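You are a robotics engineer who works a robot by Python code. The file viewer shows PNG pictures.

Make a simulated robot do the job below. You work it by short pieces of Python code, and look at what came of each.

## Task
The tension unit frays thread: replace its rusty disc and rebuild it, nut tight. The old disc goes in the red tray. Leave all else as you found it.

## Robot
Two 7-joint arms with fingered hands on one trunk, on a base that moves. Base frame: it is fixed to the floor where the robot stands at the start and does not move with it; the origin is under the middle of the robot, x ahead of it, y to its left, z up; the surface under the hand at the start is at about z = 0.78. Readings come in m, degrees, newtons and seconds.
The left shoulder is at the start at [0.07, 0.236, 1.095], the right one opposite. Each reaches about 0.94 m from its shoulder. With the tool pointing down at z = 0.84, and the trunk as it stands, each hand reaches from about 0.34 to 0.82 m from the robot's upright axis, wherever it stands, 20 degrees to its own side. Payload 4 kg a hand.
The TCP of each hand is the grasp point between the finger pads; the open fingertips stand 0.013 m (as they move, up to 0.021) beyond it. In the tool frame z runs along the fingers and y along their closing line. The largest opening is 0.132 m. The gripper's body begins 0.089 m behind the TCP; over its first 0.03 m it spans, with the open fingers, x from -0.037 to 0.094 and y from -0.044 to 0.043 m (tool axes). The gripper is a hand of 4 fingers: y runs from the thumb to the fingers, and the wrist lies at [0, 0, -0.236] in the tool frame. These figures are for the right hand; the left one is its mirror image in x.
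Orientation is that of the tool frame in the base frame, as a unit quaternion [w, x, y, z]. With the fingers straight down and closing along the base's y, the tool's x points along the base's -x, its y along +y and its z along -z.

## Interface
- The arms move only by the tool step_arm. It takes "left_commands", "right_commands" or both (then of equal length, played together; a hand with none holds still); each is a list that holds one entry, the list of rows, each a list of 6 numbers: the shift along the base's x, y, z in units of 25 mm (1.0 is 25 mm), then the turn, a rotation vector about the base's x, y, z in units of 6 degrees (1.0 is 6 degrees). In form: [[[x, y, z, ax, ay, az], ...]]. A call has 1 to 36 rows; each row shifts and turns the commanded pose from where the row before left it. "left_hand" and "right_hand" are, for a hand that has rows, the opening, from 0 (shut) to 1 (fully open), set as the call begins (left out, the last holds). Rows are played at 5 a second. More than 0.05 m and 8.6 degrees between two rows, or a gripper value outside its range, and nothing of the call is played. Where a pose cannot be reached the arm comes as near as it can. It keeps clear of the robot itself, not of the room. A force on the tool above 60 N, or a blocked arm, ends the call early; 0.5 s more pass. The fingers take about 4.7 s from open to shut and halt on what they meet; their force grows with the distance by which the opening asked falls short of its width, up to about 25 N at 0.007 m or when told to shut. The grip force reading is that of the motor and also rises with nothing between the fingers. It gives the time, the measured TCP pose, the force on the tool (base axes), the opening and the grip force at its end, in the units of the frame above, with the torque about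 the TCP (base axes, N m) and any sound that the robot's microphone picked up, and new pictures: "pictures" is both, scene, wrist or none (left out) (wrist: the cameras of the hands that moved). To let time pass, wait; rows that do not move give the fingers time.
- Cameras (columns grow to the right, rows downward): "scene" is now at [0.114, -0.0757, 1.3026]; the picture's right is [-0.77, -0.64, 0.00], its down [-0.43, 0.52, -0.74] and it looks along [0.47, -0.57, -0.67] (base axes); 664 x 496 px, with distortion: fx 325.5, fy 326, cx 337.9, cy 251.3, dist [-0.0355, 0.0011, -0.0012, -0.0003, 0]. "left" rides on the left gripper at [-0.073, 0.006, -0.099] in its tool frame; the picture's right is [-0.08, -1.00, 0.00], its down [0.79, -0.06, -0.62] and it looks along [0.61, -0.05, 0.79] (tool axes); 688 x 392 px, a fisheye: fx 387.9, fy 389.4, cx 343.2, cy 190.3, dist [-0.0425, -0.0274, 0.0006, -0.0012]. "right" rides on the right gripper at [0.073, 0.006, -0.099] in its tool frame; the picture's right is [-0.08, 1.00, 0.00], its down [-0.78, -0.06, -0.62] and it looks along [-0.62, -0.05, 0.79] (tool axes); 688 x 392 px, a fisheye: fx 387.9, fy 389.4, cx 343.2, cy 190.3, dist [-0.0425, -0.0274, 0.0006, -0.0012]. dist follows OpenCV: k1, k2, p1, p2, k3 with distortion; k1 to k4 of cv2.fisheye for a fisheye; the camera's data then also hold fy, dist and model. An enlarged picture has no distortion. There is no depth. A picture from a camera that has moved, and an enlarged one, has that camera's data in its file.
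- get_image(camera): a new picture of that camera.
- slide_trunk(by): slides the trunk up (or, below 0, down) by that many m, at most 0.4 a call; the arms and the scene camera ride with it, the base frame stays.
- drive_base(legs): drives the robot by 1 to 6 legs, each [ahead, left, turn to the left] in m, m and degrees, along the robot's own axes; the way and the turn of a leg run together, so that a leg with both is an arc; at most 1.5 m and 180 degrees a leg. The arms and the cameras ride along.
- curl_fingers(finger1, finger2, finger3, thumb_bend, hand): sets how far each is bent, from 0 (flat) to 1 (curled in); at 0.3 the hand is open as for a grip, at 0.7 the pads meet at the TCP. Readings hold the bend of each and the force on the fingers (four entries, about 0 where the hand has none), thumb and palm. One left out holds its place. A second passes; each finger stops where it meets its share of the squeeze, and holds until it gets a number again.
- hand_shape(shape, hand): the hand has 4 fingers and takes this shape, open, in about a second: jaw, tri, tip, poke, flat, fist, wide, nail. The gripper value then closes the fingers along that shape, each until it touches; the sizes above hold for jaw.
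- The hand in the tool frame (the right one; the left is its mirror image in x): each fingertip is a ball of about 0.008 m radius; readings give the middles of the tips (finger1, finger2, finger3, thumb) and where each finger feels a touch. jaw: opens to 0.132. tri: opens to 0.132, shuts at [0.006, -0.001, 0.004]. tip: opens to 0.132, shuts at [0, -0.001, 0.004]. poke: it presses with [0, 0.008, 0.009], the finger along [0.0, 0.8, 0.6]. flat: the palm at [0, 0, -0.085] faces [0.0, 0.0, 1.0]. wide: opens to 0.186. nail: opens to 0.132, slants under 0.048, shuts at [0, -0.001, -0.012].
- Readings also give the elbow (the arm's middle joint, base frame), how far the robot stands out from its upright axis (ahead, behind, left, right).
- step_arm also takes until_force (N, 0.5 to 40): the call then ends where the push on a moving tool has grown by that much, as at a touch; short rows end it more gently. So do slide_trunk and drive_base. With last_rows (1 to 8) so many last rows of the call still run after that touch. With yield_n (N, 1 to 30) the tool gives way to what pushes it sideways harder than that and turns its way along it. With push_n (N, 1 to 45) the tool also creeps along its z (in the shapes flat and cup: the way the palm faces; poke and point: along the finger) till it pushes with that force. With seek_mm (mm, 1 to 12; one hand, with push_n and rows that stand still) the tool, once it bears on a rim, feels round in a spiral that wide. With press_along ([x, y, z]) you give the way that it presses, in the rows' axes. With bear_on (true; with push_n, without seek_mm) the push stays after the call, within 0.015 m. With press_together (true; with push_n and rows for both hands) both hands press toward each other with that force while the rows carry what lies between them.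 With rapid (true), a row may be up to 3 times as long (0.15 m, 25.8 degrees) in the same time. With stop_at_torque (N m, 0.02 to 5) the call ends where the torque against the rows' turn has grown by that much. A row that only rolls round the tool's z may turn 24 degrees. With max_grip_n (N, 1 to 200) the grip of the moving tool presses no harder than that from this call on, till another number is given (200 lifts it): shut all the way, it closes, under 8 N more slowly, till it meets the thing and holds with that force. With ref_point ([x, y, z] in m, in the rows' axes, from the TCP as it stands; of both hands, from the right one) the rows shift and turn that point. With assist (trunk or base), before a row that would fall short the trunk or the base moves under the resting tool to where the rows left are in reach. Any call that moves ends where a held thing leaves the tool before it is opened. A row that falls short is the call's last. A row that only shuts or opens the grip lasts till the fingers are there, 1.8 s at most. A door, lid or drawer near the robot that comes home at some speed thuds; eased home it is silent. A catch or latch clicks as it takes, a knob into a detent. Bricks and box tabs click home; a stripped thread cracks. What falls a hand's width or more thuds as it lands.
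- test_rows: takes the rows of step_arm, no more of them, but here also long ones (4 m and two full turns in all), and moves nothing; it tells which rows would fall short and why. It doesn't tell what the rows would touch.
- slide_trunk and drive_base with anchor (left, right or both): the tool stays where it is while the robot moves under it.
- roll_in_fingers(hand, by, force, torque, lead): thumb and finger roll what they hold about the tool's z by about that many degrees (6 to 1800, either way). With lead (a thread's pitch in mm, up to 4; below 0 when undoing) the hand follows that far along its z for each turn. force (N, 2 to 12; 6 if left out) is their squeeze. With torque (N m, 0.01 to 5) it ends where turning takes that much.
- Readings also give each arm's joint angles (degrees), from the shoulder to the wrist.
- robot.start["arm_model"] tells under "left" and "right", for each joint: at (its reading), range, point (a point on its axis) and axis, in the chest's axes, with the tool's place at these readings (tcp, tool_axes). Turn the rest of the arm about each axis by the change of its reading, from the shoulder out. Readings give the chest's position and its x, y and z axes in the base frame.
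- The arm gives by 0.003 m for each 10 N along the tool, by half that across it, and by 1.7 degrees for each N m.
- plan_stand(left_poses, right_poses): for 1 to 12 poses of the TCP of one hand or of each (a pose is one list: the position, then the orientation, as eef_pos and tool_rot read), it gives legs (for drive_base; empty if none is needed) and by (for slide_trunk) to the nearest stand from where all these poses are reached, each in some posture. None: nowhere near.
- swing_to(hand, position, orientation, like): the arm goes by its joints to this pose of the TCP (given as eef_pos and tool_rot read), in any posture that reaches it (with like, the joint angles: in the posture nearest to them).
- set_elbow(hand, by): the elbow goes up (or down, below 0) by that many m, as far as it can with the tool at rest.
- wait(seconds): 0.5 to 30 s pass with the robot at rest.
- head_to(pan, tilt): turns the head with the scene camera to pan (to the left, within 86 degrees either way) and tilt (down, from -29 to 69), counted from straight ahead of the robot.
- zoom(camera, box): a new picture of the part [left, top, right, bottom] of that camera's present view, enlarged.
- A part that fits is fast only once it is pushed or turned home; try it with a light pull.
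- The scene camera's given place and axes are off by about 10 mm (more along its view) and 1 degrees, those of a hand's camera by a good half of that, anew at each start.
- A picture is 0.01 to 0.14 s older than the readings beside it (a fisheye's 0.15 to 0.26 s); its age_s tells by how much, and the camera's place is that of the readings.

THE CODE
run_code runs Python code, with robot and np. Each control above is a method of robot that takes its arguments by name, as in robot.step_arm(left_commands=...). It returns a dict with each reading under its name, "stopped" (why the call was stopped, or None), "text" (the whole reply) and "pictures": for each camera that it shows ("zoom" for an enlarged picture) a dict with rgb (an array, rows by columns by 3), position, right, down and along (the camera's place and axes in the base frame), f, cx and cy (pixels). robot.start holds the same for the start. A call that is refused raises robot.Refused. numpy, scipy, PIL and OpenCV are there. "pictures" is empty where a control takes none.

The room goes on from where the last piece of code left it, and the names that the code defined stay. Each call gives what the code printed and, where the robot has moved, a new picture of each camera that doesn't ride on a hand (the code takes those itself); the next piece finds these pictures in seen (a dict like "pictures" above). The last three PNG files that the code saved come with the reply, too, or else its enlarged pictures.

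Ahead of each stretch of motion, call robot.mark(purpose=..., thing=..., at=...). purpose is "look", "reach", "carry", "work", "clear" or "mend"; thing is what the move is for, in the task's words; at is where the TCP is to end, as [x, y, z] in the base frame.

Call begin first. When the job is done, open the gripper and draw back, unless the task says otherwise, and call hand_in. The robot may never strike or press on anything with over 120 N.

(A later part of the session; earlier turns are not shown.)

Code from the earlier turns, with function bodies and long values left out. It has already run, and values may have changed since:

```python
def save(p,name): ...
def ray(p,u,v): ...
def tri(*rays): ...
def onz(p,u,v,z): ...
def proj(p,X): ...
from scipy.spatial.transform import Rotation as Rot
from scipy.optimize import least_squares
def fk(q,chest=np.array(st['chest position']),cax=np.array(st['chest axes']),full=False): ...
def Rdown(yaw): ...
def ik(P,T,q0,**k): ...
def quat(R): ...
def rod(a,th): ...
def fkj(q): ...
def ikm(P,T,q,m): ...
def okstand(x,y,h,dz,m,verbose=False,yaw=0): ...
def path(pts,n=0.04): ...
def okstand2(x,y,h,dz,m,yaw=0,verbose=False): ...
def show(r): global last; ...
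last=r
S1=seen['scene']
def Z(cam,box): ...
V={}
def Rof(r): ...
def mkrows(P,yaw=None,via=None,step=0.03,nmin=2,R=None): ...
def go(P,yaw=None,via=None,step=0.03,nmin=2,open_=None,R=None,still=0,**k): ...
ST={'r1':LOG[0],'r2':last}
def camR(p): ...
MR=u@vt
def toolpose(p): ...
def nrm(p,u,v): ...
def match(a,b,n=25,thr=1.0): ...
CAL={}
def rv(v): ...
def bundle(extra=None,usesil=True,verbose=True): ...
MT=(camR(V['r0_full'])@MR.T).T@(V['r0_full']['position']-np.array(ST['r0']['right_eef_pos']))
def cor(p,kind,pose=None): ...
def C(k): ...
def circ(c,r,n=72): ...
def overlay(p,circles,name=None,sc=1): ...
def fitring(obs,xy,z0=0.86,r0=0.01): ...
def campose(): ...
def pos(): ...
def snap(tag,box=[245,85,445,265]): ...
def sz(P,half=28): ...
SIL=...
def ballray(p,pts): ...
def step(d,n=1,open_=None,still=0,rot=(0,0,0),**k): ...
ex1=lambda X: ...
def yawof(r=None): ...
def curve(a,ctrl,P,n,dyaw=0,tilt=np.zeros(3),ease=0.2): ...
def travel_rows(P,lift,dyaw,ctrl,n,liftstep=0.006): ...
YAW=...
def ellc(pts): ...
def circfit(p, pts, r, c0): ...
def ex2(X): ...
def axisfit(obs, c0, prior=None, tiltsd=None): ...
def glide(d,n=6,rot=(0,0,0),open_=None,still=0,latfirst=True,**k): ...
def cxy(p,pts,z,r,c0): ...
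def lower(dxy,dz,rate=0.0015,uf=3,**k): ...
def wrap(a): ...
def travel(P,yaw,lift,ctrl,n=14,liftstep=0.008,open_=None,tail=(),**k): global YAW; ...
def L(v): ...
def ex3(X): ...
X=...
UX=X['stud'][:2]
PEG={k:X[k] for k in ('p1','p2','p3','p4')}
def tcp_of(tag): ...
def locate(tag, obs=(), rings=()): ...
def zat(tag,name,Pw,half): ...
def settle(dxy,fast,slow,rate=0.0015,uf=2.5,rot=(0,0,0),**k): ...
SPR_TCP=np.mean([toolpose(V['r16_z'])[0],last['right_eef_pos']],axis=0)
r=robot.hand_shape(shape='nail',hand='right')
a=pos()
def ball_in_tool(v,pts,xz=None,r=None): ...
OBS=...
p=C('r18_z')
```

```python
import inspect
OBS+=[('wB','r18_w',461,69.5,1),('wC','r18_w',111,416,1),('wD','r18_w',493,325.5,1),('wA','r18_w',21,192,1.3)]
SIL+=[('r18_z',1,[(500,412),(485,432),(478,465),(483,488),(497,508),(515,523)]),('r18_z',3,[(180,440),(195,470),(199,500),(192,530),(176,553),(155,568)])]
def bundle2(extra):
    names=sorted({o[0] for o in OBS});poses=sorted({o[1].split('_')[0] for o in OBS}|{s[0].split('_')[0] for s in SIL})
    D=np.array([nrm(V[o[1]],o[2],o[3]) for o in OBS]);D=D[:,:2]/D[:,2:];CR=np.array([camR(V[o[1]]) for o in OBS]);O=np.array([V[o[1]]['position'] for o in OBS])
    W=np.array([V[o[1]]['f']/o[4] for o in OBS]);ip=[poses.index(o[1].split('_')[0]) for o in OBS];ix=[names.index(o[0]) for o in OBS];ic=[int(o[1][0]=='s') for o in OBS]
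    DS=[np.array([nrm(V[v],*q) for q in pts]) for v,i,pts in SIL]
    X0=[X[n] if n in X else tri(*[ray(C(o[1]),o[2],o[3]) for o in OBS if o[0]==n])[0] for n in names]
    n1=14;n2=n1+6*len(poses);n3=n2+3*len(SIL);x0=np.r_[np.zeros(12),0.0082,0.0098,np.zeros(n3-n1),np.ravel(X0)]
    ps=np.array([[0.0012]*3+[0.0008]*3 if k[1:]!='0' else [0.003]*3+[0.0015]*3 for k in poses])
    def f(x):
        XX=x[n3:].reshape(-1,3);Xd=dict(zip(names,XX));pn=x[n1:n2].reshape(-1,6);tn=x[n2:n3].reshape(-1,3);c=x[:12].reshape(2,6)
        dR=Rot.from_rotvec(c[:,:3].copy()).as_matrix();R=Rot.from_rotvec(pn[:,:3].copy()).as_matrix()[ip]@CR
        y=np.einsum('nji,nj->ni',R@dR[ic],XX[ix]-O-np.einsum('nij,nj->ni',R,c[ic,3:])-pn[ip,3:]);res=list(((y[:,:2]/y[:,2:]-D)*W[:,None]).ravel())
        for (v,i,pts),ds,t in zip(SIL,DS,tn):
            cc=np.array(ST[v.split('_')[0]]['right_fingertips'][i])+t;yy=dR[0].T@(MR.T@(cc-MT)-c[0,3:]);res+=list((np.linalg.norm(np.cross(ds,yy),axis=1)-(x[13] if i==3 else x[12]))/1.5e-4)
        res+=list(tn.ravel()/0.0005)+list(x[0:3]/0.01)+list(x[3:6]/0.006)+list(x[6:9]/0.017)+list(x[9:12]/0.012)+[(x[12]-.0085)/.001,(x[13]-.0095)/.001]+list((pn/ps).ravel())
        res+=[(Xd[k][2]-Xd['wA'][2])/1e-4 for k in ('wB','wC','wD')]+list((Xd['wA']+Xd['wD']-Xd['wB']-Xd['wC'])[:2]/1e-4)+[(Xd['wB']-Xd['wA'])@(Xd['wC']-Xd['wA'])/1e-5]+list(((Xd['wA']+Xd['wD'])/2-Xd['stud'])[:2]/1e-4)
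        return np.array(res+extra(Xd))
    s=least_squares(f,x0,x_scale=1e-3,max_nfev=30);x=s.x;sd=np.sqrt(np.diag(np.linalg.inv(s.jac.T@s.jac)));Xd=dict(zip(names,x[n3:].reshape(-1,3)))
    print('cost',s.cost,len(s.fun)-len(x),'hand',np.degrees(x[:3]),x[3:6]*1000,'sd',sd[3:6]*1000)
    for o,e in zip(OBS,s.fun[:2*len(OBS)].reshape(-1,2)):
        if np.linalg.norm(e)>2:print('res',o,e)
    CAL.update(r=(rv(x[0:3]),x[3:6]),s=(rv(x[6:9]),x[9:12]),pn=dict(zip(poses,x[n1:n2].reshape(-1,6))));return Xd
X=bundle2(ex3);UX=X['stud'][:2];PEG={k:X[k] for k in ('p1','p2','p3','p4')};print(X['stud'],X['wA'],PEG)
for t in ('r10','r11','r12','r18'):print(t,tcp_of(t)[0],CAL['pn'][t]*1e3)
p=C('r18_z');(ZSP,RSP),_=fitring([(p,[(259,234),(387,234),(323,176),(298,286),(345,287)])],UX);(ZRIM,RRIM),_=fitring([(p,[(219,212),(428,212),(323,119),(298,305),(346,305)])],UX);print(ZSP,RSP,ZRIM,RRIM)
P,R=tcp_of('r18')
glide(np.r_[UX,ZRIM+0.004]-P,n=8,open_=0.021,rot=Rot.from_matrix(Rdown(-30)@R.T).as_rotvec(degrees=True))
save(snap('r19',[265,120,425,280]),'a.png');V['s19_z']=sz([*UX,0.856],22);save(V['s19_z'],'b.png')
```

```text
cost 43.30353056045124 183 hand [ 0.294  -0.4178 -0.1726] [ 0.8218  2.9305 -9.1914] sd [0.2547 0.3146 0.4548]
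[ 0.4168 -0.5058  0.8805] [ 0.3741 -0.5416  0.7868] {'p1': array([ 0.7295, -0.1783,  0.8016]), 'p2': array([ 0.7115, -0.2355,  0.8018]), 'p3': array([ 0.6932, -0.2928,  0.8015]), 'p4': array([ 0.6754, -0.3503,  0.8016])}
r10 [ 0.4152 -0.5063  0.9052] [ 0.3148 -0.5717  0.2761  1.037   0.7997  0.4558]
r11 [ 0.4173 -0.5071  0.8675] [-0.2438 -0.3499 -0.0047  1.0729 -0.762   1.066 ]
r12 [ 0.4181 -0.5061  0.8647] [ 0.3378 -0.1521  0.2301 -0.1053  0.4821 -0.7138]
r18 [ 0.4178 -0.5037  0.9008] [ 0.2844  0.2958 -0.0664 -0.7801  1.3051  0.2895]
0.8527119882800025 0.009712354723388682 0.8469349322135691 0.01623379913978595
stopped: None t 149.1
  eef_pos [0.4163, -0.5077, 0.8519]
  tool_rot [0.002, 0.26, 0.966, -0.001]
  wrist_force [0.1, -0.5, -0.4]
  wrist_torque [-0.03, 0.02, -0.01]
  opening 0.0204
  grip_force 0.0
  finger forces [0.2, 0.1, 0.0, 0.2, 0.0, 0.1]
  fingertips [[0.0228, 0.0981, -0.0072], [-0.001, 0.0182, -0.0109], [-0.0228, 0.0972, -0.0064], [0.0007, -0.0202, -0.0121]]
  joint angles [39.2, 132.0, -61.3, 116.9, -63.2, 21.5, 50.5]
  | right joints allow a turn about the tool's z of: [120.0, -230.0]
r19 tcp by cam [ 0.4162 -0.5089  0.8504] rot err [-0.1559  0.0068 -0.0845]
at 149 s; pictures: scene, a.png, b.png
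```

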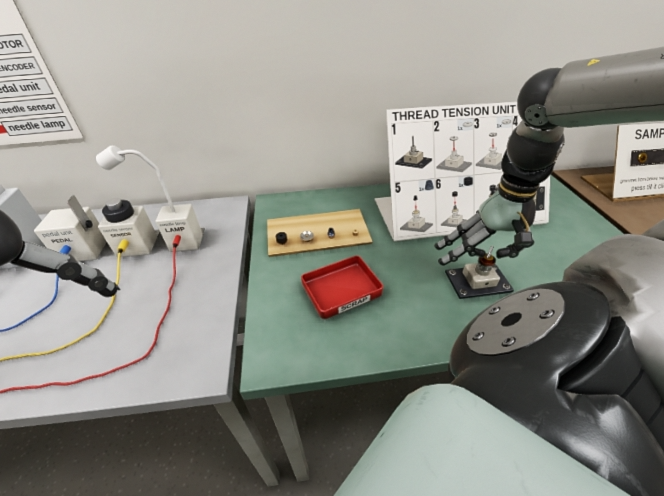

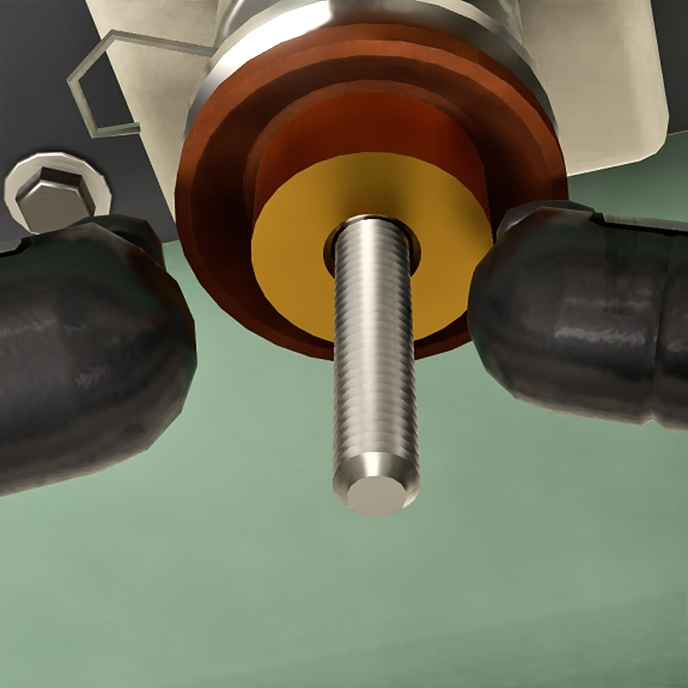

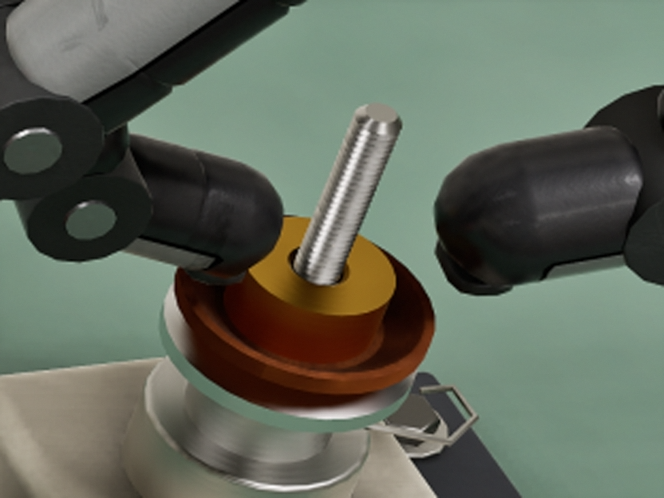

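```python
P=locate('r19',[('r19_z',X['stud'],376.5,496.5),('r19_z',X['wC'],58,198)],[('r19_z',np.r_[UX,ZSP],RSP,[(251,245),(494,245),(372,152),(330,339),(418,339)]),('r19_z',np.r_[UX,ZRIM],RRIM,[(175,205),(330,359),(418,358)])])
d=np.r_[UX,0]-P;print(d)
rows=[L([d[0]/0.05,d[1]/0.05,0,0,0,0])]*2+[[0,0,-0.001/0.025,0,0,0]]*8
r=robot.step_arm(right_commands=[rows],until_force=2);show(r)
save(snap('r20',[265,120,425,280]),'a.png');V['s20_z']=sz([*UX,0.856],22);save(V['s20_z'],'b.png')
```

```text
r19 corr [ 0.6874  1.4299 -0.7852 -0.5852  0.2404  0.0501] max res 1.03 tcp [ 0.4154 -0.5087  0.8503]
[ 0.0013  0.0028 -0.8503]
stopped: stopped in row 10 (right hand): the force on the tool changed by as much as was asked; the commanded pose now lies on the row's line, as far along as the tool got t 151.8
  eef_pos [0.4186, -0.5035, 0.8453]
  tool_rot [0.002, 0.26, 0.966, -0.001]
  wrist_force [-1.0, -0.2, 0.8]
  wrist_torque [0.02, -0.01, -0.01]
  opening 0.0206
  grip_force 0.1
  finger forces [0.0, 0.2, 0.0, 0.1, 0.3, 0.0]
  fingertips [[0.023, 0.096, -0.007], [-0.001, 0.0182, -0.0109], [-0.0226, 0.1025, -0.0134], [0.0007, -0.0202, -0.0121]]
  joint angles [39.1, 131.2, -61.6, 117.3, -62.8, 20.7, 51.3]
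  | right joints allow a turn about the tool's z of: [120.0, -230.0] | stopped in row 10 (right hand): the force on the tool changed by as much as was asked; the commanded pose now lies on the row's line, as far along as the tool got
r20 tcp by cam [ 0.4185 -0.5042  0.845 ] rot err [-0.131  -0.0138 -0.047 ]
at 152 s; pictures: scene, a.png, b.png
```

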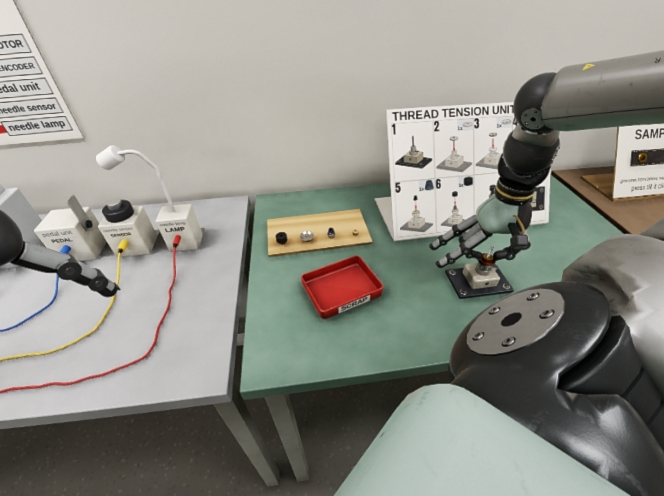

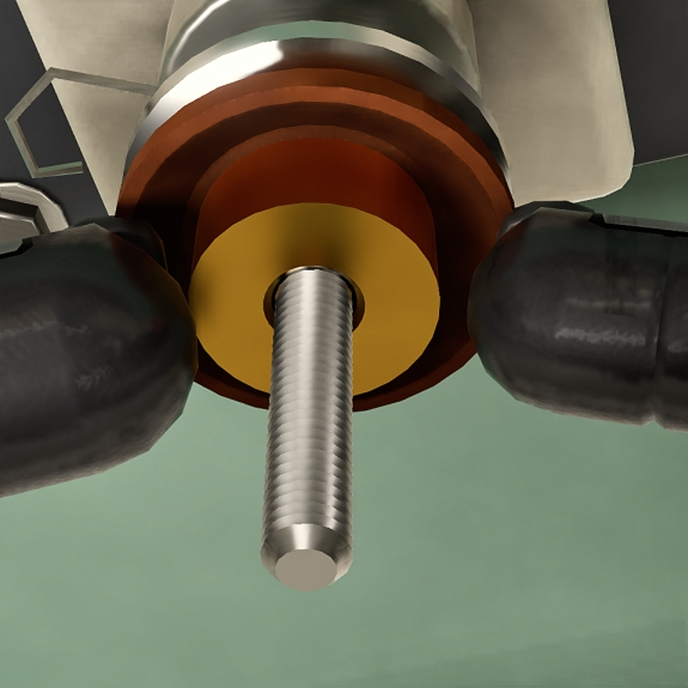

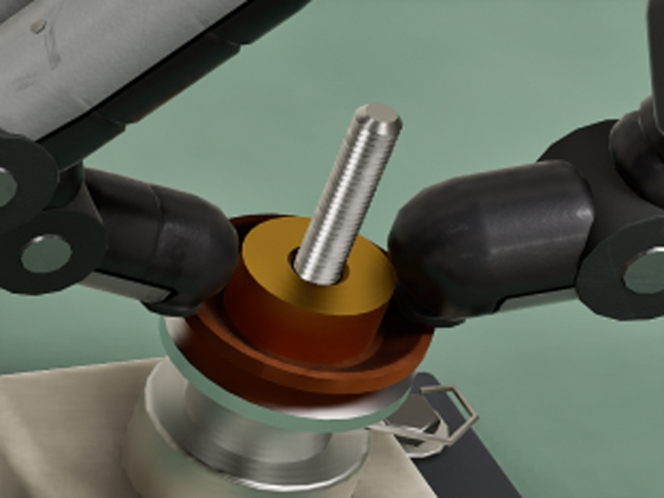

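```python
P=locate('r20',[('r20_z',X['stud'],306,570)],[('r20_z',np.r_[UX,ZSP],RSP,[(189,295),(440,295),(315,202),(268,393),(355,396)]),('r20_z',np.r_[UX,ZRIM],RRIM,[(315,86),(266,409),(357,411)])])
d=np.r_[UX,0]-P;d[2]=0;print(d)
step(d*0.8,n=1,open_=0,still=4,max_grip_n=6,push_n=3)
save(snap('r21',[265,120,425,280]),'a.png');V['s21_z']=sz([*UX,0.856],22);save(V['s21_z'],'b.png')
```

```text
r20 corr [ 0.5703  1.2217 -0.2052 -0.8121 -0.3886 -0.8437] max res 1.18 tcp [ 0.4176 -0.5046  0.8441]
[-0.0008 -0.0012  0.    ]
stopped: None t 153.3
  eef_pos [0.4161, -0.5039, 0.8457]
  tool_rot [0.002, 0.26, 0.966, -0.001]
  wrist_force [1.0, 0.1, 2.9]
  wrist_torque [-0.01, -0.07, 0.02]
  opening 0.0145
  grip_force 4.5
  finger forces [0.0, 4.4, 0.1, 0.1, 4.4, 0.0]
  fingertips [[0.0232, 0.0915, -0.0025], [0.0006, 0.0143, -0.0116], [-0.0226, 0.0867, -0.0013], [0.0001, -0.0166, -0.0132]]
  joint angles [39.2, 131.3, -61.9, 117.3, -62.7, 20.6, 51.2]
  | right_mean force: [-0.07, -0.01, 2.44] | right_touch: [-, [0.0006, 0.009, -0.0081], -, [-0.0011, -0.0104, -0.0086]] | right joints allow a turn about the tool's z of: [120.0, -230.0]
r21 tcp by cam [ 0.4174 -0.505   0.8437] rot err [-0.2582 -0.0026 -0.1443]
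at 153 s; pictures: scene, a.png, b.png
```

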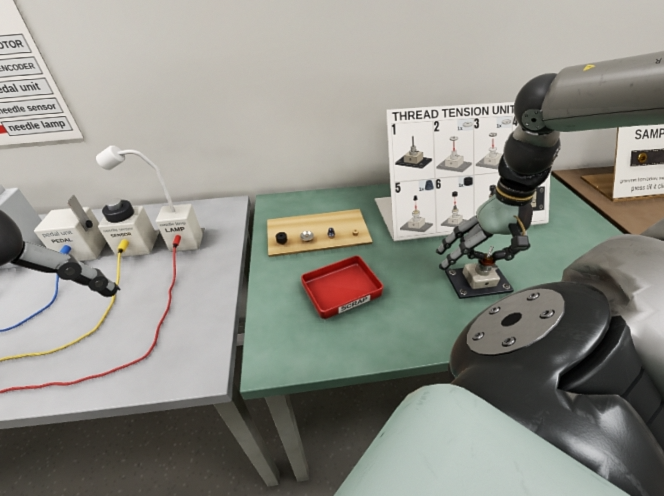

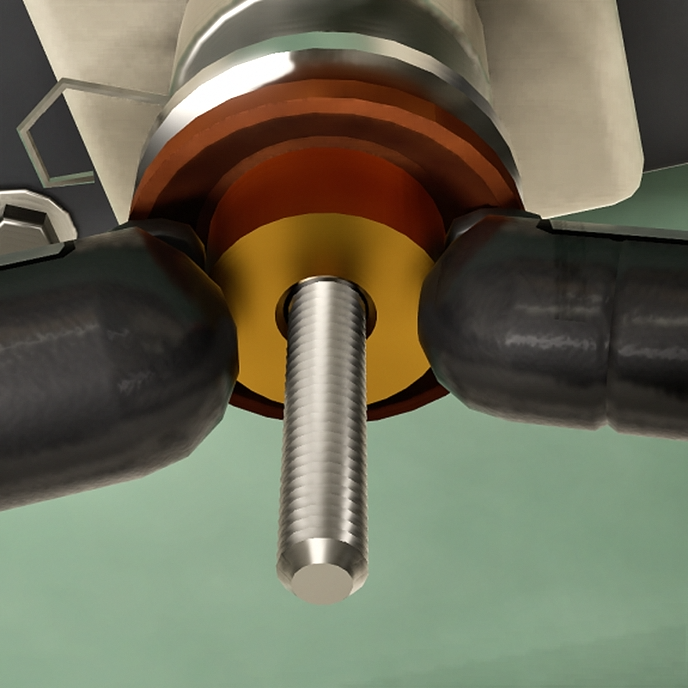

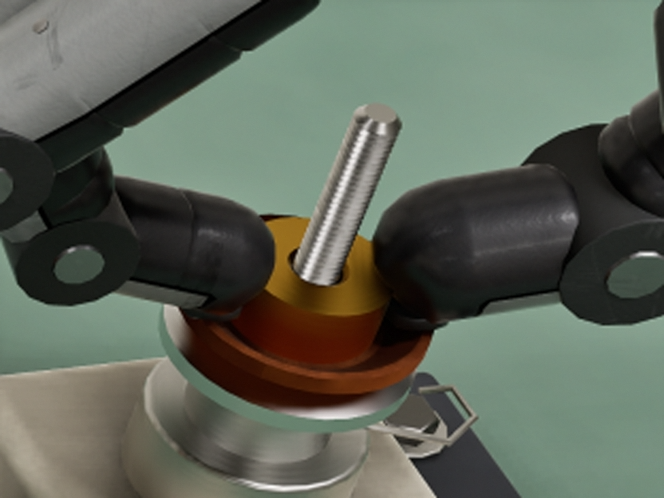

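```python
P21=locate('r21',[('r21_z',X['stud'],322,584)],[('r21_z',np.r_[UX,ZSP],RSP,[(326,212),(215,262),(437,260),(283,403),(368,405)]),('r21_z',np.r_[UX,ZRIM],RRIM,[(326,96),(283,420),(368,421)])])
robot.mark(purpose='carry',thing='spacer',at=L(PEG['p4']+[0,0,-0.002]))
step([0,0,0.018],n=4,still=1)
save(snap('r22',[265,120,425,280]),'a.png');V['s22_z']=sz([*UX,0.865],22);save(V['s22_z'],'b.png')
```

```text
r21 corr [ 0.7284  1.0794 -0.1354 -0.3286 -0.4048 -0.5945] max res 1.68 tcp [ 0.4169 -0.5054  0.843 ]
stopped: None t 154.6
  eef_pos [0.4188, -0.5039, 0.8623]
  tool_rot [0.002, 0.26, 0.966, -0.001]
  wrist_force [-2.0, 0.1, 0.1]
  wrist_torque [0.03, 0.02, -0.01]
  opening 0.0114
  grip_force 6.4
  finger forces [0.0, 4.3, 0.0, 0.1, 4.7, 0.0]
  fingertips [[0.0228, 0.0787, 0.0036], [0.0004, 0.0127, -0.0109], [-0.0223, 0.0776, 0.0035], [0.0001, -0.0166, -0.0132]]
  joint angles [38.8, 132.5, -59.4, 117.0, -64.3, 22.6, 50.9]
  | right_touch: [-, [0.0, 0.0082, -0.0038], -, [0.0, -0.01, -0.0031]] | right joints allow a turn about the tool's z of: [120.0, -230.0]
r22 tcp by cam [ 0.4198 -0.5054  0.8607] rot err [-0.1869 -0.1157 -0.0898]
at 155 s; pictures: scene, a.png, b.png
```

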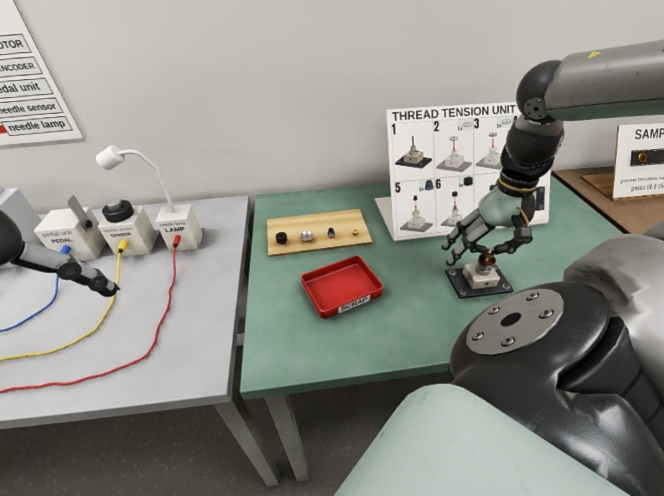

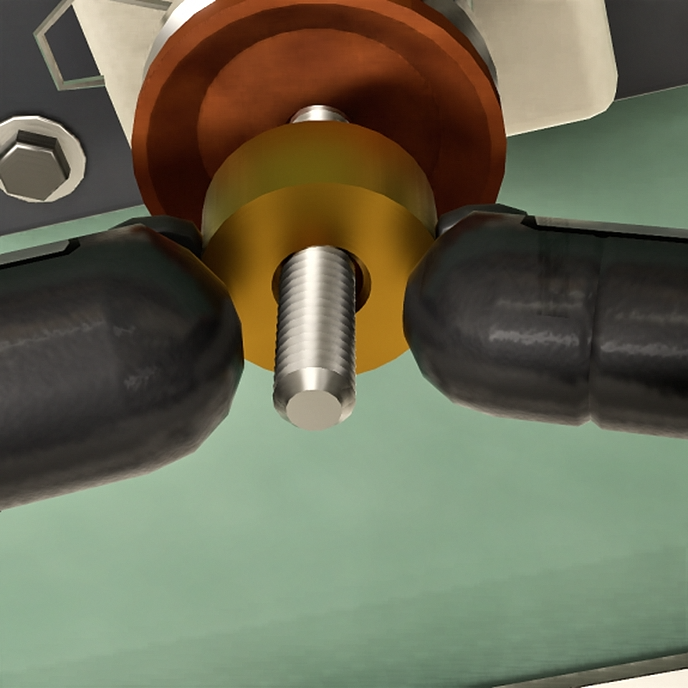

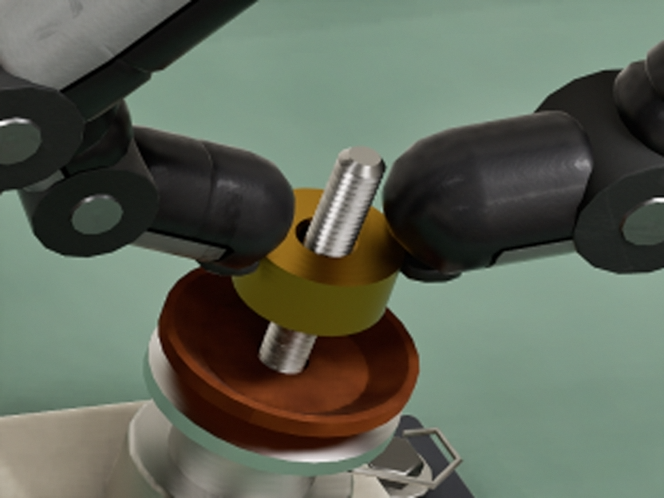

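```python
step([-0.0003,-0.0003,0.032],n=6,still=1)
save(snap('r23',[265,120,425,280]),'a.png');V['s23_z']=sz([*UX,0.885],24);save(V['s23_z'],'b.png')
V['r23_w']=Z('right',[245,15,485,195]);V['s23_d']=sz([*UX,0.85],20);save(V['s23_d'],'c.png')
```

```text
stopped: None t 156.2
  eef_pos [0.4173, -0.5045, 0.8923]
  tool_rot [0.002, 0.259, 0.966, -0.001]
  wrist_force [0.2, 0.1, -0.1]
  wrist_torque [0.0, 0.02, -0.01]
  opening 0.0113
  grip_force 5.7
  finger forces [0.0, 4.5, 0.1, 0.1, 4.4, 0.0]
  fingertips [[0.0236, 0.0782, 0.004], [0.0004, 0.0127, -0.0109], [-0.0223, 0.0776, 0.0035], [0.0001, -0.0166, -0.0132]]
  joint angles [38.1, 135.1, -55.5, 116.5, -66.9, 26.5, 49.9]
  | right_touch: [-, [0.0004, 0.0071, -0.0042], -, [-0.0007, -0.0096, -0.0046]] | right joints allow a turn about the tool's z of: [120.0, -230.0]
r23 tcp by cam [ 0.4161 -0.5048  0.8919] rot err [-0.168  -0.0398 -0.053 ]
at 156 s; pictures: scene, a.png, b.png, c.png
```

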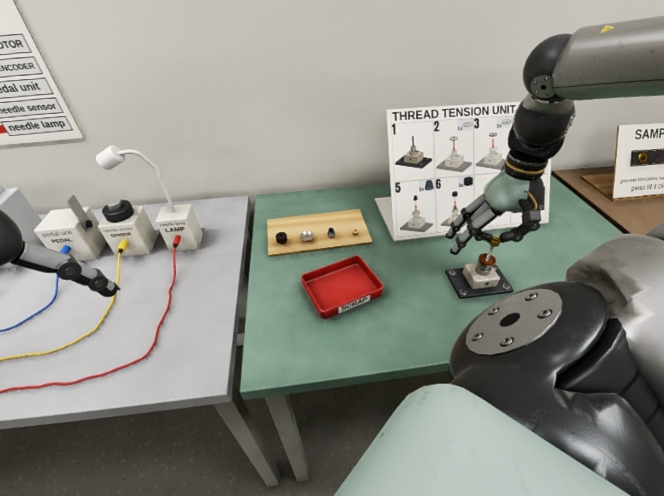

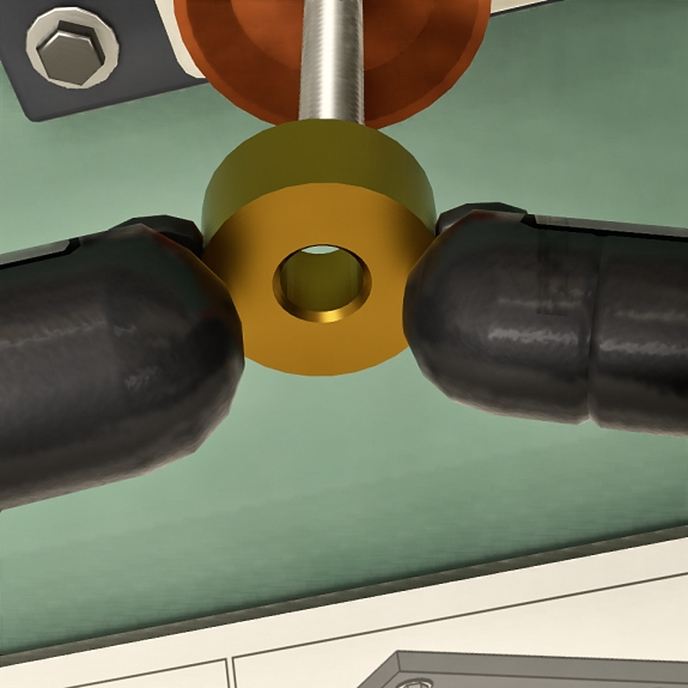

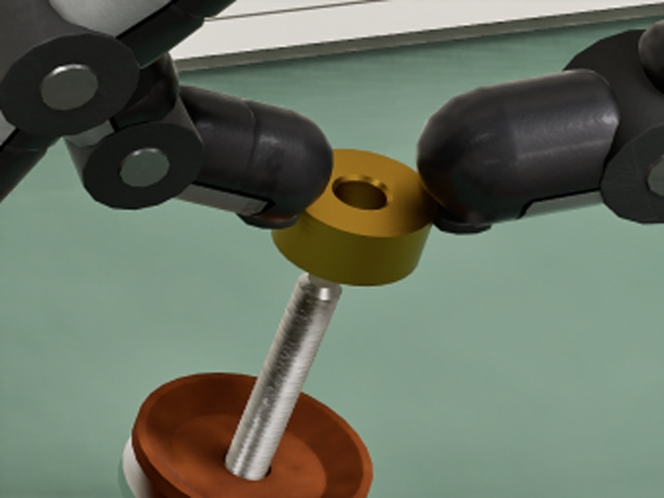

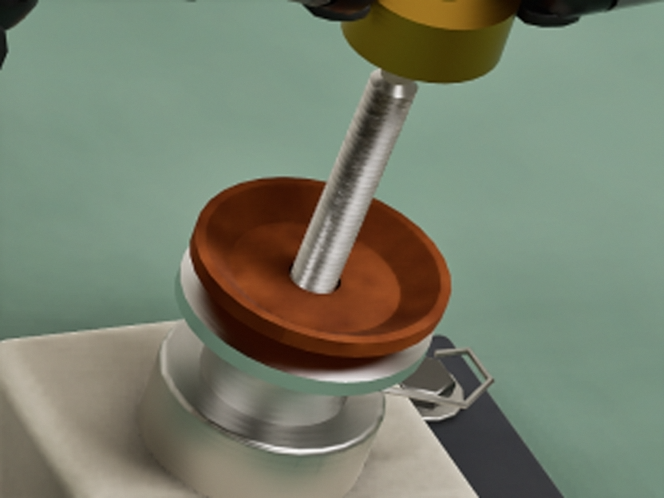

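```python
CP=np.array([X[k] for k in X if k.startswith('c')]);cm=CP.mean(0);cn=np.linalg.svd(CP-cm)[2][2]
p=cor(S1,'s','s1');CC=[]
for uv in [(393,242),(387,110),(552,101)]:
    o,d=ray(p,*uv);CC.append(o+d*((cm-o)@cn)/(d@cn))
print(np.array(CC))
def card_dist(Q):
    e1=CC[0]-CC[1];e2=CC[2]-CC[1];a=np.clip((Q-CC[1])@e1/(e1@e1),0,1);b=np.clip((Q-CC[1])@e2/(e2@e2),0,1)
    return np.linalg.norm(Q-CC[1]-a[:,None]*e1-b[:,None]*e2,axis=1)
HP=np.array([[0,-0.02,0,0.012],[0,-0.05,-0.025,0.014],[0,-0.06,-0.06,0.016],[0,0,-0.11,0.05],[0,0,-0.17,0.048],[0,0,-0.24,0.06],[0.078,0.006,-0.105,0.028],[0.023,0.1,0,0.012],[-0.023,0.1,0,0.012]])
def clearance(rows):
    P,R=campose();m=[]
    for q in rows:
        P=P+np.array(q[:3])*0.025;R=rv(np.radians(np.array(q[3:])*6))@R;m.append((card_dist(P+HP[:,:3]@R.T)-HP[:,3]).min())
    return min(m)
def travel(P,yaw,lift,ctrl,n=14,liftstep=0.008,open_=None,still=2,**k):
    global YAW
    a,R=campose();a=(a+np.array(last['right_eef_pos']))/2;P=np.array(P,float);kk=int(np.ceil(lift/liftstep)) if lift>0 else 0
    rows=[[0,0,lift/kk/0.025,0,0,0] for i in range(kk)]
    rvv=Rot.from_matrix(Rdown(yaw)@R.T).as_rotvec(degrees=True)
    cr=curve(a+[0,0,lift],ctrl,P,n,6.0,ease=0.35)
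    for q in cr: f=q[5];q[3:]=[float(x) for x in rvv*f/6]
    rows+=cr+[[0]*6]*still;cl=clearance(rows);print('card clearance',round(cl,3))
    t=robot.test_rows(right_commands=[rows])['text'].split('\n')[0]
    if not t.startswith('every row') or cl<0.015: raise RuntimeError(t)
    if open_ is not None:k['right_hand']=open_/0.132
    r=robot.step_arm(right_commands=[rows],**k);show(r);YAW=yaw;return r
p=C('r23_z');P,R=toolpose(V['r23_z'])
sptop=[(322,182),(270,192),(230,215),(375,192),(415,217),(243,353),(280,370),(325,376),(370,368),(407,345)];spbot=[(320,119),(265,131),(222,162),(375,129),(415,157)];sphole=[(272,284),(371,284),(322,244),(322,323)]
print(fitring([(p,spbot)],circfit(p,sptop,RSP,P)[0][:2],0.888))
c,n=axisfit([(p,0,RSP,sptop,1e-4),(p,0,0.0038,sphole,1e-4),(p,0.009,RSP,spbot,1e-4)],P,tiltsd=2);print('top in tool',R.T@(c-P),R.T@n)
print('tri',R.T@(tri(ray(p,321.5,283.5),ray(C('s23_z'),359.5,192.5))[0]-P))
print('disc floor',fitring([(C('s23_d'),[(400,293),(355,331),(240,262),(300,221)])],UX))
SP_T=R.T@(c-0.009*n-P)
T=PEG['p4']+[0,0,0.024]-Rdown(30)@SP_T
travel(T,30,0.004,[P+[0.02,0.06,0.025],T+[-0.13,0.085,0.05]],n=20)
save(snap('r24',[265,100,425,260]),'a.png');V['s24_z']=sz(PEG['p4']+[0,0.005,0.015],24);save(V['s24_z'],'b.png');save(zat('r24','peg',PEG['p4']-[0,0,0.005],34),'c.png')
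```

```text
[[ 0.6145 -0.421   0.7799]
 [ 0.7599 -0.4744  1.0437]
 [ 0.6242 -0.8712  1.0434]]
(array([0.8881, 0.0101]), np.float64(0.07217631591339285))
top [ 0.4155 -0.5056  0.8976] tilt deg [1.293  0.7249] rms 0.93 sd [0.17 0.12 0.28 0.4  0.46]
top in tool [ 0.0001 -0.001  -0.0058] [-0.0153  0.0201 -0.9997]
tri [-0.0008 -0.001  -0.0047]
disc floor (array([0.8441, 0.0107]), np.float64(1.1738798718204813))
card clearance 0.034
stopped: None t 160.8
  eef_pos [0.6764, -0.3483, 0.8313]
  tool_rot [-0.001, -0.26, 0.966, -0.001]
  wrist_force [-0.1, 0.0, 0.1]
  wrist_torque [0.0, -0.01, -0.03]
  opening 0.0105
  grip_force 6.2
  finger forces [0.0, 4.8, 0.0, 0.0, 4.8, 0.0]
  fingertips [[0.0226, 0.0769, 0.0046], [0.0004, 0.0127, -0.0109], [-0.0223, 0.0776, 0.0035], [-0.0001, -0.0158, -0.0111]]
  joint angles [-35.7, 130.5, 2.9, 85.5, -51.9, 34.5, 14.0]
  | right_mean force: [0.05, 0.23, -0.36] | right_touch: [-, [-0.0001, 0.0085, -0.004], -, [0.0, -0.01, -0.0024]] | right joints allow a turn about the tool's z of: [170.0, -200.0]
r24 tcp by cam [ 0.6751 -0.3491  0.8304] rot err [-0.2783  0.1203 -0.0407]
at 161 s; pictures: scene, a.png, b.png, c.png
```

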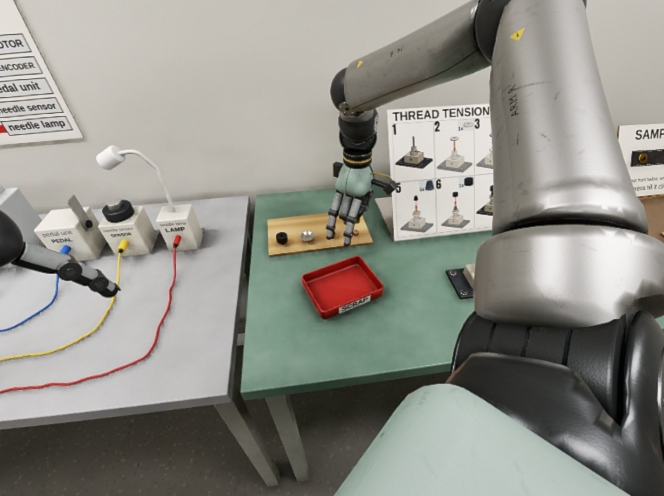

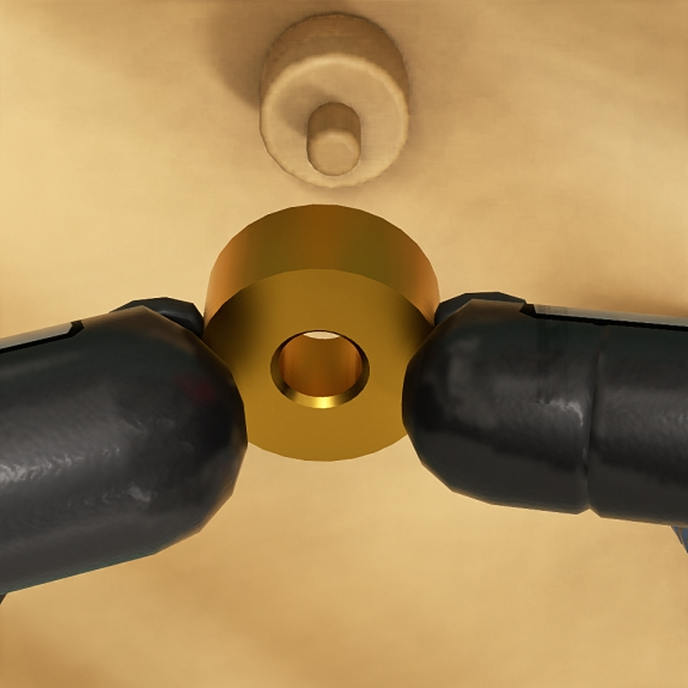

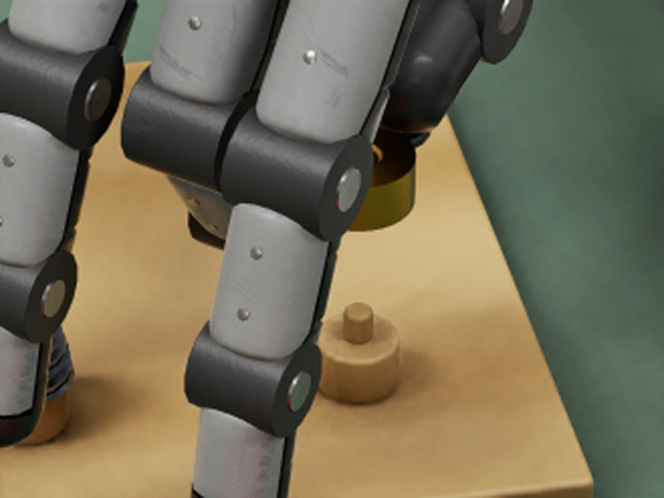

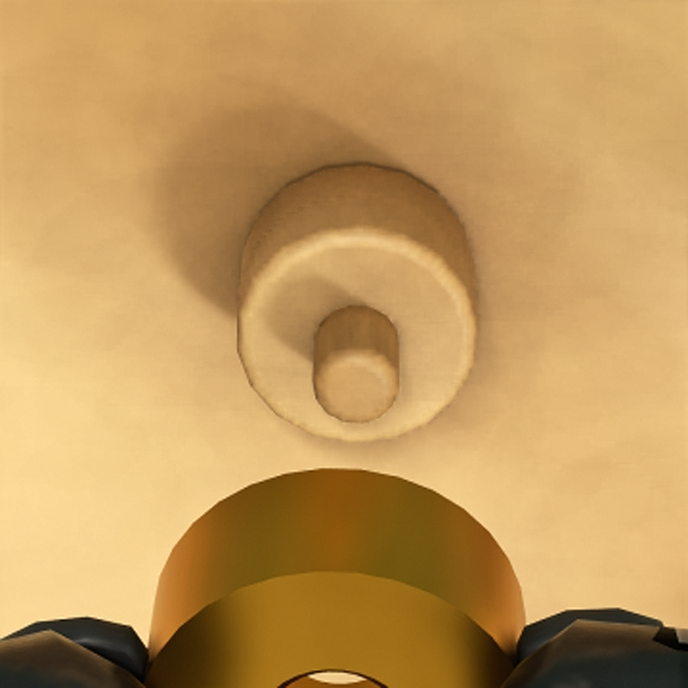

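```python
p=C('r24_z');s=C('s24_z');P,R=toolpose(V['r24_z'])
print('pin tri',tri(ray(C('r24_peg'),356,386),ray(s,358.5,310)),'on z',onz(C('r24_peg'),356,386,PEG['p4'][2]))
print('ped by size',circfit(C('r24_peg'),[(237,335),(476,335),(356,228),(355,442)],0.0073,PEG['p4']))
sptop=[(323,268),(270,278),(230,302),(375,279),(415,305),(246,440),(283,456),(327,462),(370,453),(407,433)];spbot=[(323,204),(268,216),(225,247),(378,215),(418,243)];sphole=[(271,369),(370,369),(321,330),(321,409)]
c,n=axisfit([(p,0,RSP,sptop,1e-4),(p,0,0.0038,sphole,1e-4),(p,0.0095,RSP,spbot,1e-4)],P,tiltsd=2);print('top in tool',R.T@(c-P),'bottom',c-0.0095*n)
c2,n2=axisfit([(p,0,RSP,sptop,2e-4),(p,0,0,[(320.5,369.5)],1e-4),(p,0.0095,RSP,spbot,2e-4),(s,0,RSP,[(416,158)],1e-4),(s,0.0095,RSP,[(415,197),(362,231)],1e-4)],P,tiltsd=2);print('bottom',c2-0.0095*n2)
```

```text
pin tri (array([ 0.6745, -0.3498,  0.8027]), [0.00011672357411725887, 0.00011672357411714352]) on z [ 0.6749 -0.3496  0.8016]
ped by size (array([ 0.6737, -0.3501,  0.798 ]), np.float64(0.007517580219342478))
top [ 0.6761 -0.3497  0.835 ] tilt deg [0.3549 0.357 ] rms 1.03 sd [0.18 0.09 0.28 0.37 0.47]
top in tool [-0.0006 -0.0011 -0.0046] bottom [ 0.6761 -0.3498  0.8255]
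top [ 0.6757 -0.35    0.8359] tilt deg [ 2.3429 -1.5228] rms 1.48 sd [0.09 0.06 0.1  0.57 0.51]
bottom [ 0.6753 -0.3497  0.8264]
at 161 s; pictures: none, as the robot has not moved
```

```python
settle([-0.0012,0.0],0.019,0.012,uf=2)
save(snap('r25',[265,100,425,260]),'a.png');V['s25_z']=sz(PEG['p4']+[0,0.01,0.0],30);save(V['s25_z'],'b.png')
```

```text
stopped: stopped in row 13 (right hand): the force on the tool changed by as much as was asked; the commanded pose now lies on the row's line, as far along as the tool got t 164.0
  eef_pos [0.6737, -0.348, 0.8019]
  tool_rot [-0.002, -0.258, 0.966, -0.002]
  wrist_force [0.5, -1.0, -0.6]
  wrist_torque [0.0, -0.03, 0.01]
  opening 0.011
  grip_force 5.9
  finger forces [0.0, 5.1, 0.0, 0.0, 5.1, 0.0]
  fingertips [[0.0226, 0.0769, 0.0046], [0.0004, 0.0127, -0.0109], [-0.0223, 0.0776, 0.0035], [-0.0001, -0.0158, -0.0111]]
  joint angles [-39.1, 129.1, 3.8, 85.7, -49.5, 31.9, 15.1]
  | right_touch: [-, [-0.0005, 0.0082, -0.004], -, [-0.001, -0.0099, -0.0025]] | right joints allow a turn about the tool's z of: [170.0, -200.0] | stopped in row 13 (right hand): the force on the tool changed by as much as was asked; the commanded pose now lies on the row's line, as far along as the tool got
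r25 tcp by cam [ 0.6752 -0.3509  0.8018] rot err [-0.309   0.0418 -0.1237]
at 164 s; pictures: scene, a.png, b.png
```

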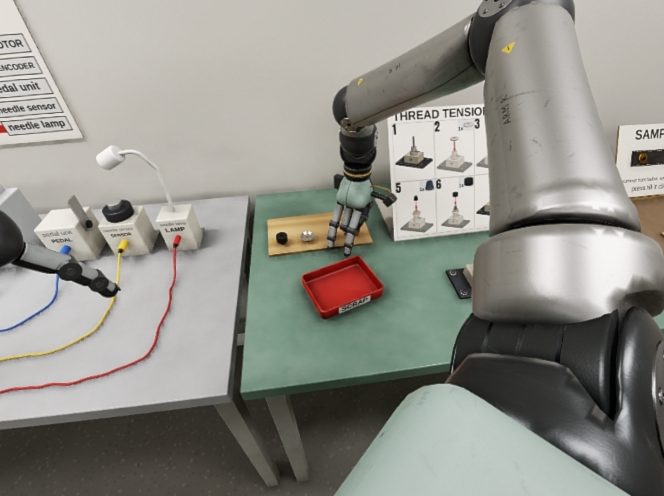

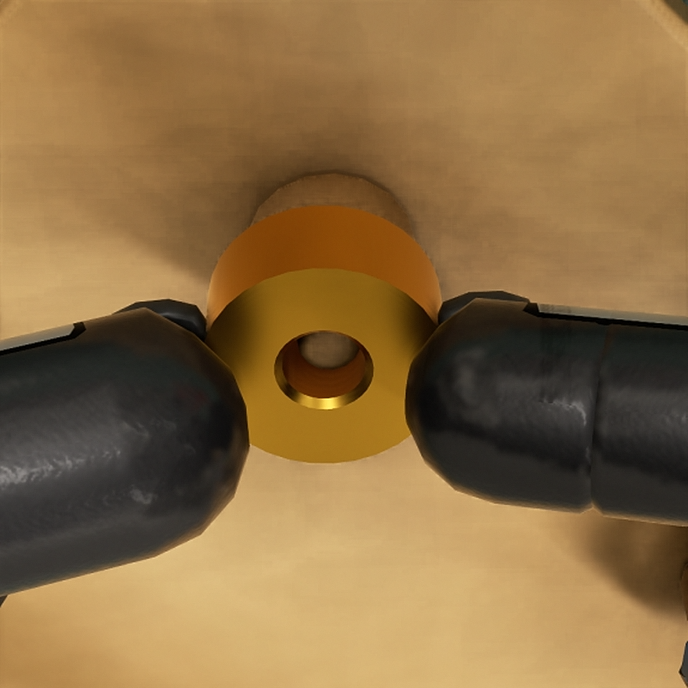

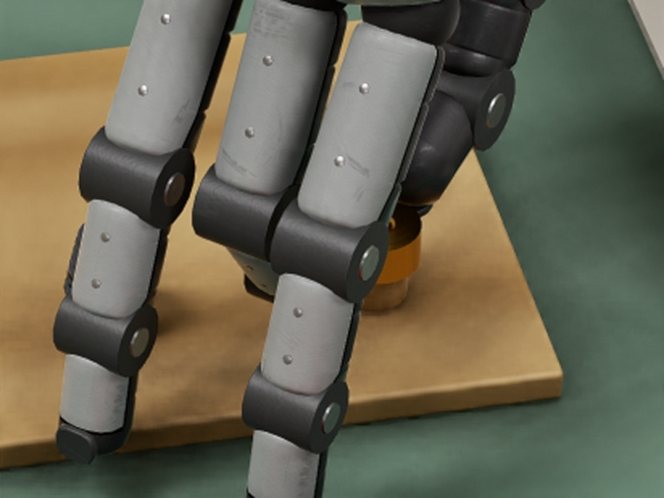

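```python
for v,i,pts in SIL:
    if v[:2] in('r2','r3'):print(v,i,ball_in_tool(v,pts))
print(ball_in_tool('r11_z',[(530,236),(498,250),(476,276),(467,310),(472,338),(485,358)]),ball_in_tool('r11_z',[(145,261),(175,275),(198,302),(208,335),(209,362),(200,395)]))
a=pos()
robot.mark(purpose='clear',thing='spacer',at=L(a+[0,0.01,0.04]))
step([0,0,0],open_=0.026,still=1)
assert last['right_opening']>0.022
r=robot.step_arm(right_commands=[[[0,0,.4,0,0,0],[0,0.1,.6,0,0,0],[-.1,.4,.5,0,0,0],[-.1,.3,.3,0,0,0]]]);show(r)
robot.mark(purpose='reach',thing='rusty disc',at=L([*UX,0.85]))
r=robot.hand_shape(shape='tip',hand='right');last=r
a=pos()
travel([*UX,0.902],-30,0,[a+[-0.12,0.07,0.05],[*(UX+[0.02,0.06]),0.935]],n=16,open_=0.044)
save(snap('r26',[245,15,485,195]),'a.png');V['s26_z']=sz([*UX,0.87],30);save(V['s26_z'],'b.png')
V['s26_board']=Z('scene',[270,205,370,270]);save(V['s26_board'],'c.png')
```

```text
r2_th 3 (array([ 0.    , -0.0353,  0.0033]), np.float64(0.01004693867185752))
r2_f 1 (array([0.    , 0.0336, 0.0048]), np.float64(0.008264682897154435))
r3_z 3 (array([ 0.    , -0.0312,  0.0034]), np.float64(0.009902120947190559))
r3_z 1 (array([0.    , 0.0297, 0.0053]), np.float64(0.00800875572674328))
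(array([0.    , 0.022 , 0.0054]), np.float64(0.007958440537564912)) (array([ 0.    , -0.0237,  0.0028]), np.float64(0.010114192390441331))
stopped: None t 165.5
  eef_pos [0.6741, -0.3488, 0.802]
  tool_rot [-0.002, -0.258, 0.966, -0.002]
  wrist_force [-0.4, 0.0, -0.7]
  wrist_torque [0.02, 0.02, -0.01]
  opening 0.0257
  grip_force 0.0
  finger forces [0.1, 0.0, 0.0, 0.0, 0.1, 0.0]
  fingertips [[0.0217, 0.1028, -0.0121], [-0.0002, 0.0213, -0.0103], [-0.0231, 0.1013, -0.0122], [-0.0002, -0.0226, -0.0119]]
  joint angles [-39.1, 129.0, 3.7, 85.7, -49.5, 31.9, 15.0]
  | right_mean force: [0.03, -0.01, -0.12] | right joints allow a turn about the tool's z of: [170.0, -200.0]
stopped: None t 166.8
  eef_pos [0.6695, -0.3264, 0.8464]
  tool_rot [-0.002, -0.258, 0.966, -0.002]
  wrist_force [0.1, -0.3, -0.9]
  wrist_torque [0.01, -0.01, -0.01]
  opening 0.0258
  grip_force 0.1
  finger forces [0.1, 0.1, 0.0, 0.0, 0.0, 0.1]
  fingertips [[0.0231, 0.1019, -0.0112], [-0.0002, 0.0213, -0.0103], [-0.0231, 0.1013, -0.0122], [-0.0002, -0.0226, -0.0119]]
  joint angles [-33.3, 131.6, 4.1, 88.7, -53.6, 34.2, 16.4]
  | right joints allow a turn about the tool's z of: [170.0, -200.0]
card clearance 0.053
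stopped: None t 171.4
  eef_pos [0.4164, -0.5078, 0.9044]
  tool_rot [0.0, 0.258, 0.966, 0.002]
  wrist_force [-0.2, 0.1, 0.2]
  wrist_torque [0.0, 0.01, -0.01]
  opening 0.045
  grip_force 0.0
  finger forces [0.0, 0.0, 0.0, 0.0, 0.0, 0.0]
  fingertips [[0.0236, 0.103, -0.0115], [-0.0001, 0.0312, 0.0052], [-0.0231, 0.0977, -0.008], [-0.0002, -0.0326, 0.0021]]
  joint angles [38.6, 135.5, -54.7, 115.5, -68.7, 27.8, 48.4]
  | right_mean force: [-0.15, -0.32, 0.54] | right joints allow a turn about the tool's z of: [120.0, -220.0]
r26 tcp by cam [ 0.4166 -0.5081  0.904 ] rot err [ 0.1685  0.0059 -0.0528]
at 171 s; pictures: scene, a.png, b.png, c.png
```

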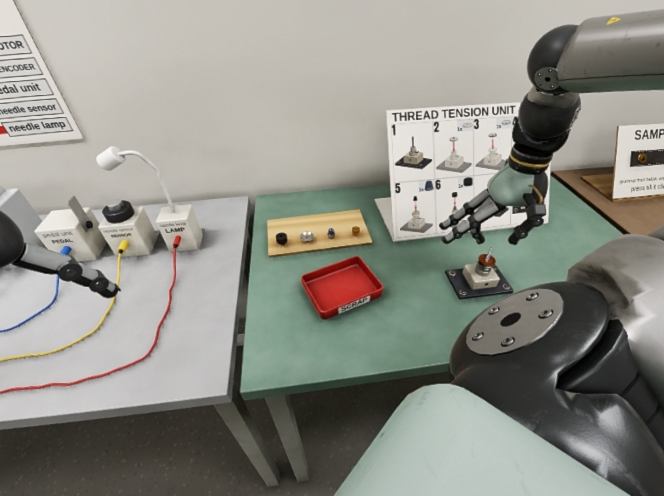

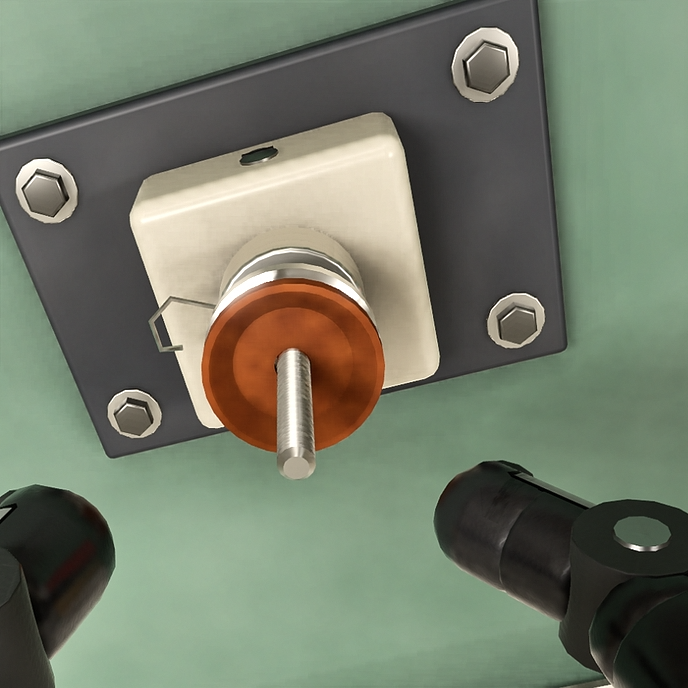

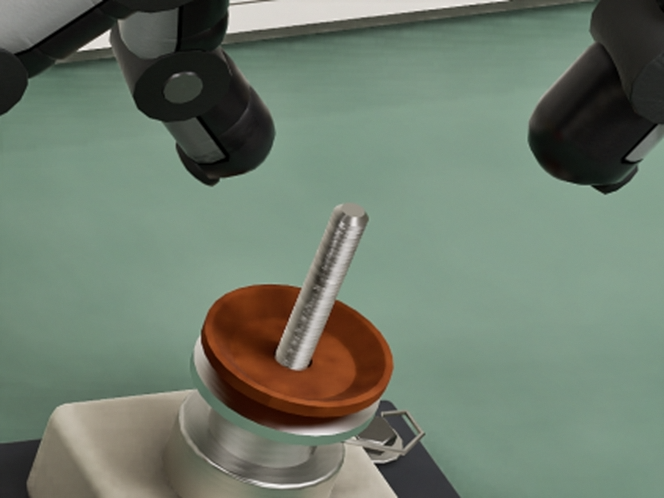

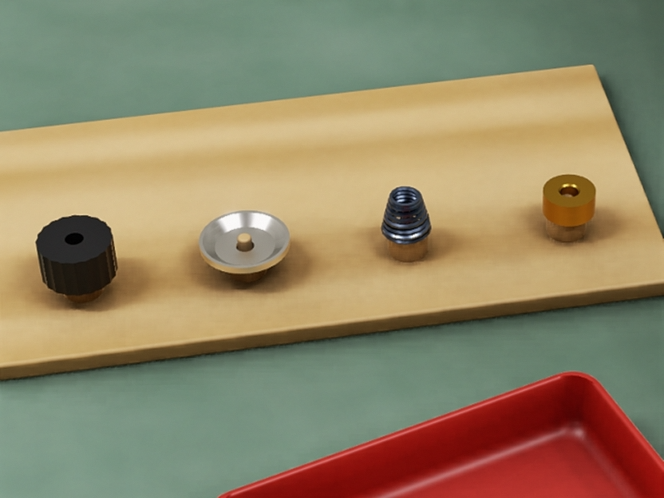

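```python
P=locate('r26',[('r26_z',X['stud'],296.5,466.5),('r26_z',X['wA'],47,190.5),('r26_z',X['wB'],485.5,64.5),('r26_z',X['wC'],134.5,413.5),('r26_z',X['wD'],516.5,320.5)])
robot.mark(purpose='reach',thing='rusty disc',at=L([*UX,0.8505]))
glide(np.r_[UX,0.8505]-P,n=8,still=1)
save(snap('r27'),'a.png');V['s27_z']=sz([*UX,0.85],24);save(V['s27_z'],'b.png')
```

```text
r26 corr [ 0.5516  1.1575 -1.1481 -0.7721 -0.7762 -1.3117] max res 1.64 tcp [ 0.4157 -0.5089  0.9026]
stopped: None t 173.7
  eef_pos [0.4185, -0.5042, 0.8493]
  tool_rot [0.0, 0.258, 0.966, 0.002]
  wrist_force [-0.1, 0.2, 0.3]
  wrist_torque [0.02, 0.0, -0.02]
  opening 0.045
  grip_force 0.1
  finger forces [0.0, 0.1, 0.1, 0.0, 0.0, 0.0]
  fingertips [[0.0236, 0.103, -0.0115], [-0.0001, 0.0312, 0.0052], [-0.0227, 0.1012, -0.0106], [-0.0002, -0.0326, 0.0021]]
  joint angles [40.0, 131.1, -61.3, 116.9, -64.0, 21.0, 50.7]
  | right joints allow a turn about the tool's z of: [120.0, -230.0]
r27 tcp by cam [ 0.4186 -0.5053  0.8495] rot err [ 0.1256 -0.0002 -0.0568]
at 174 s; pictures: scene, a.png, b.png
```

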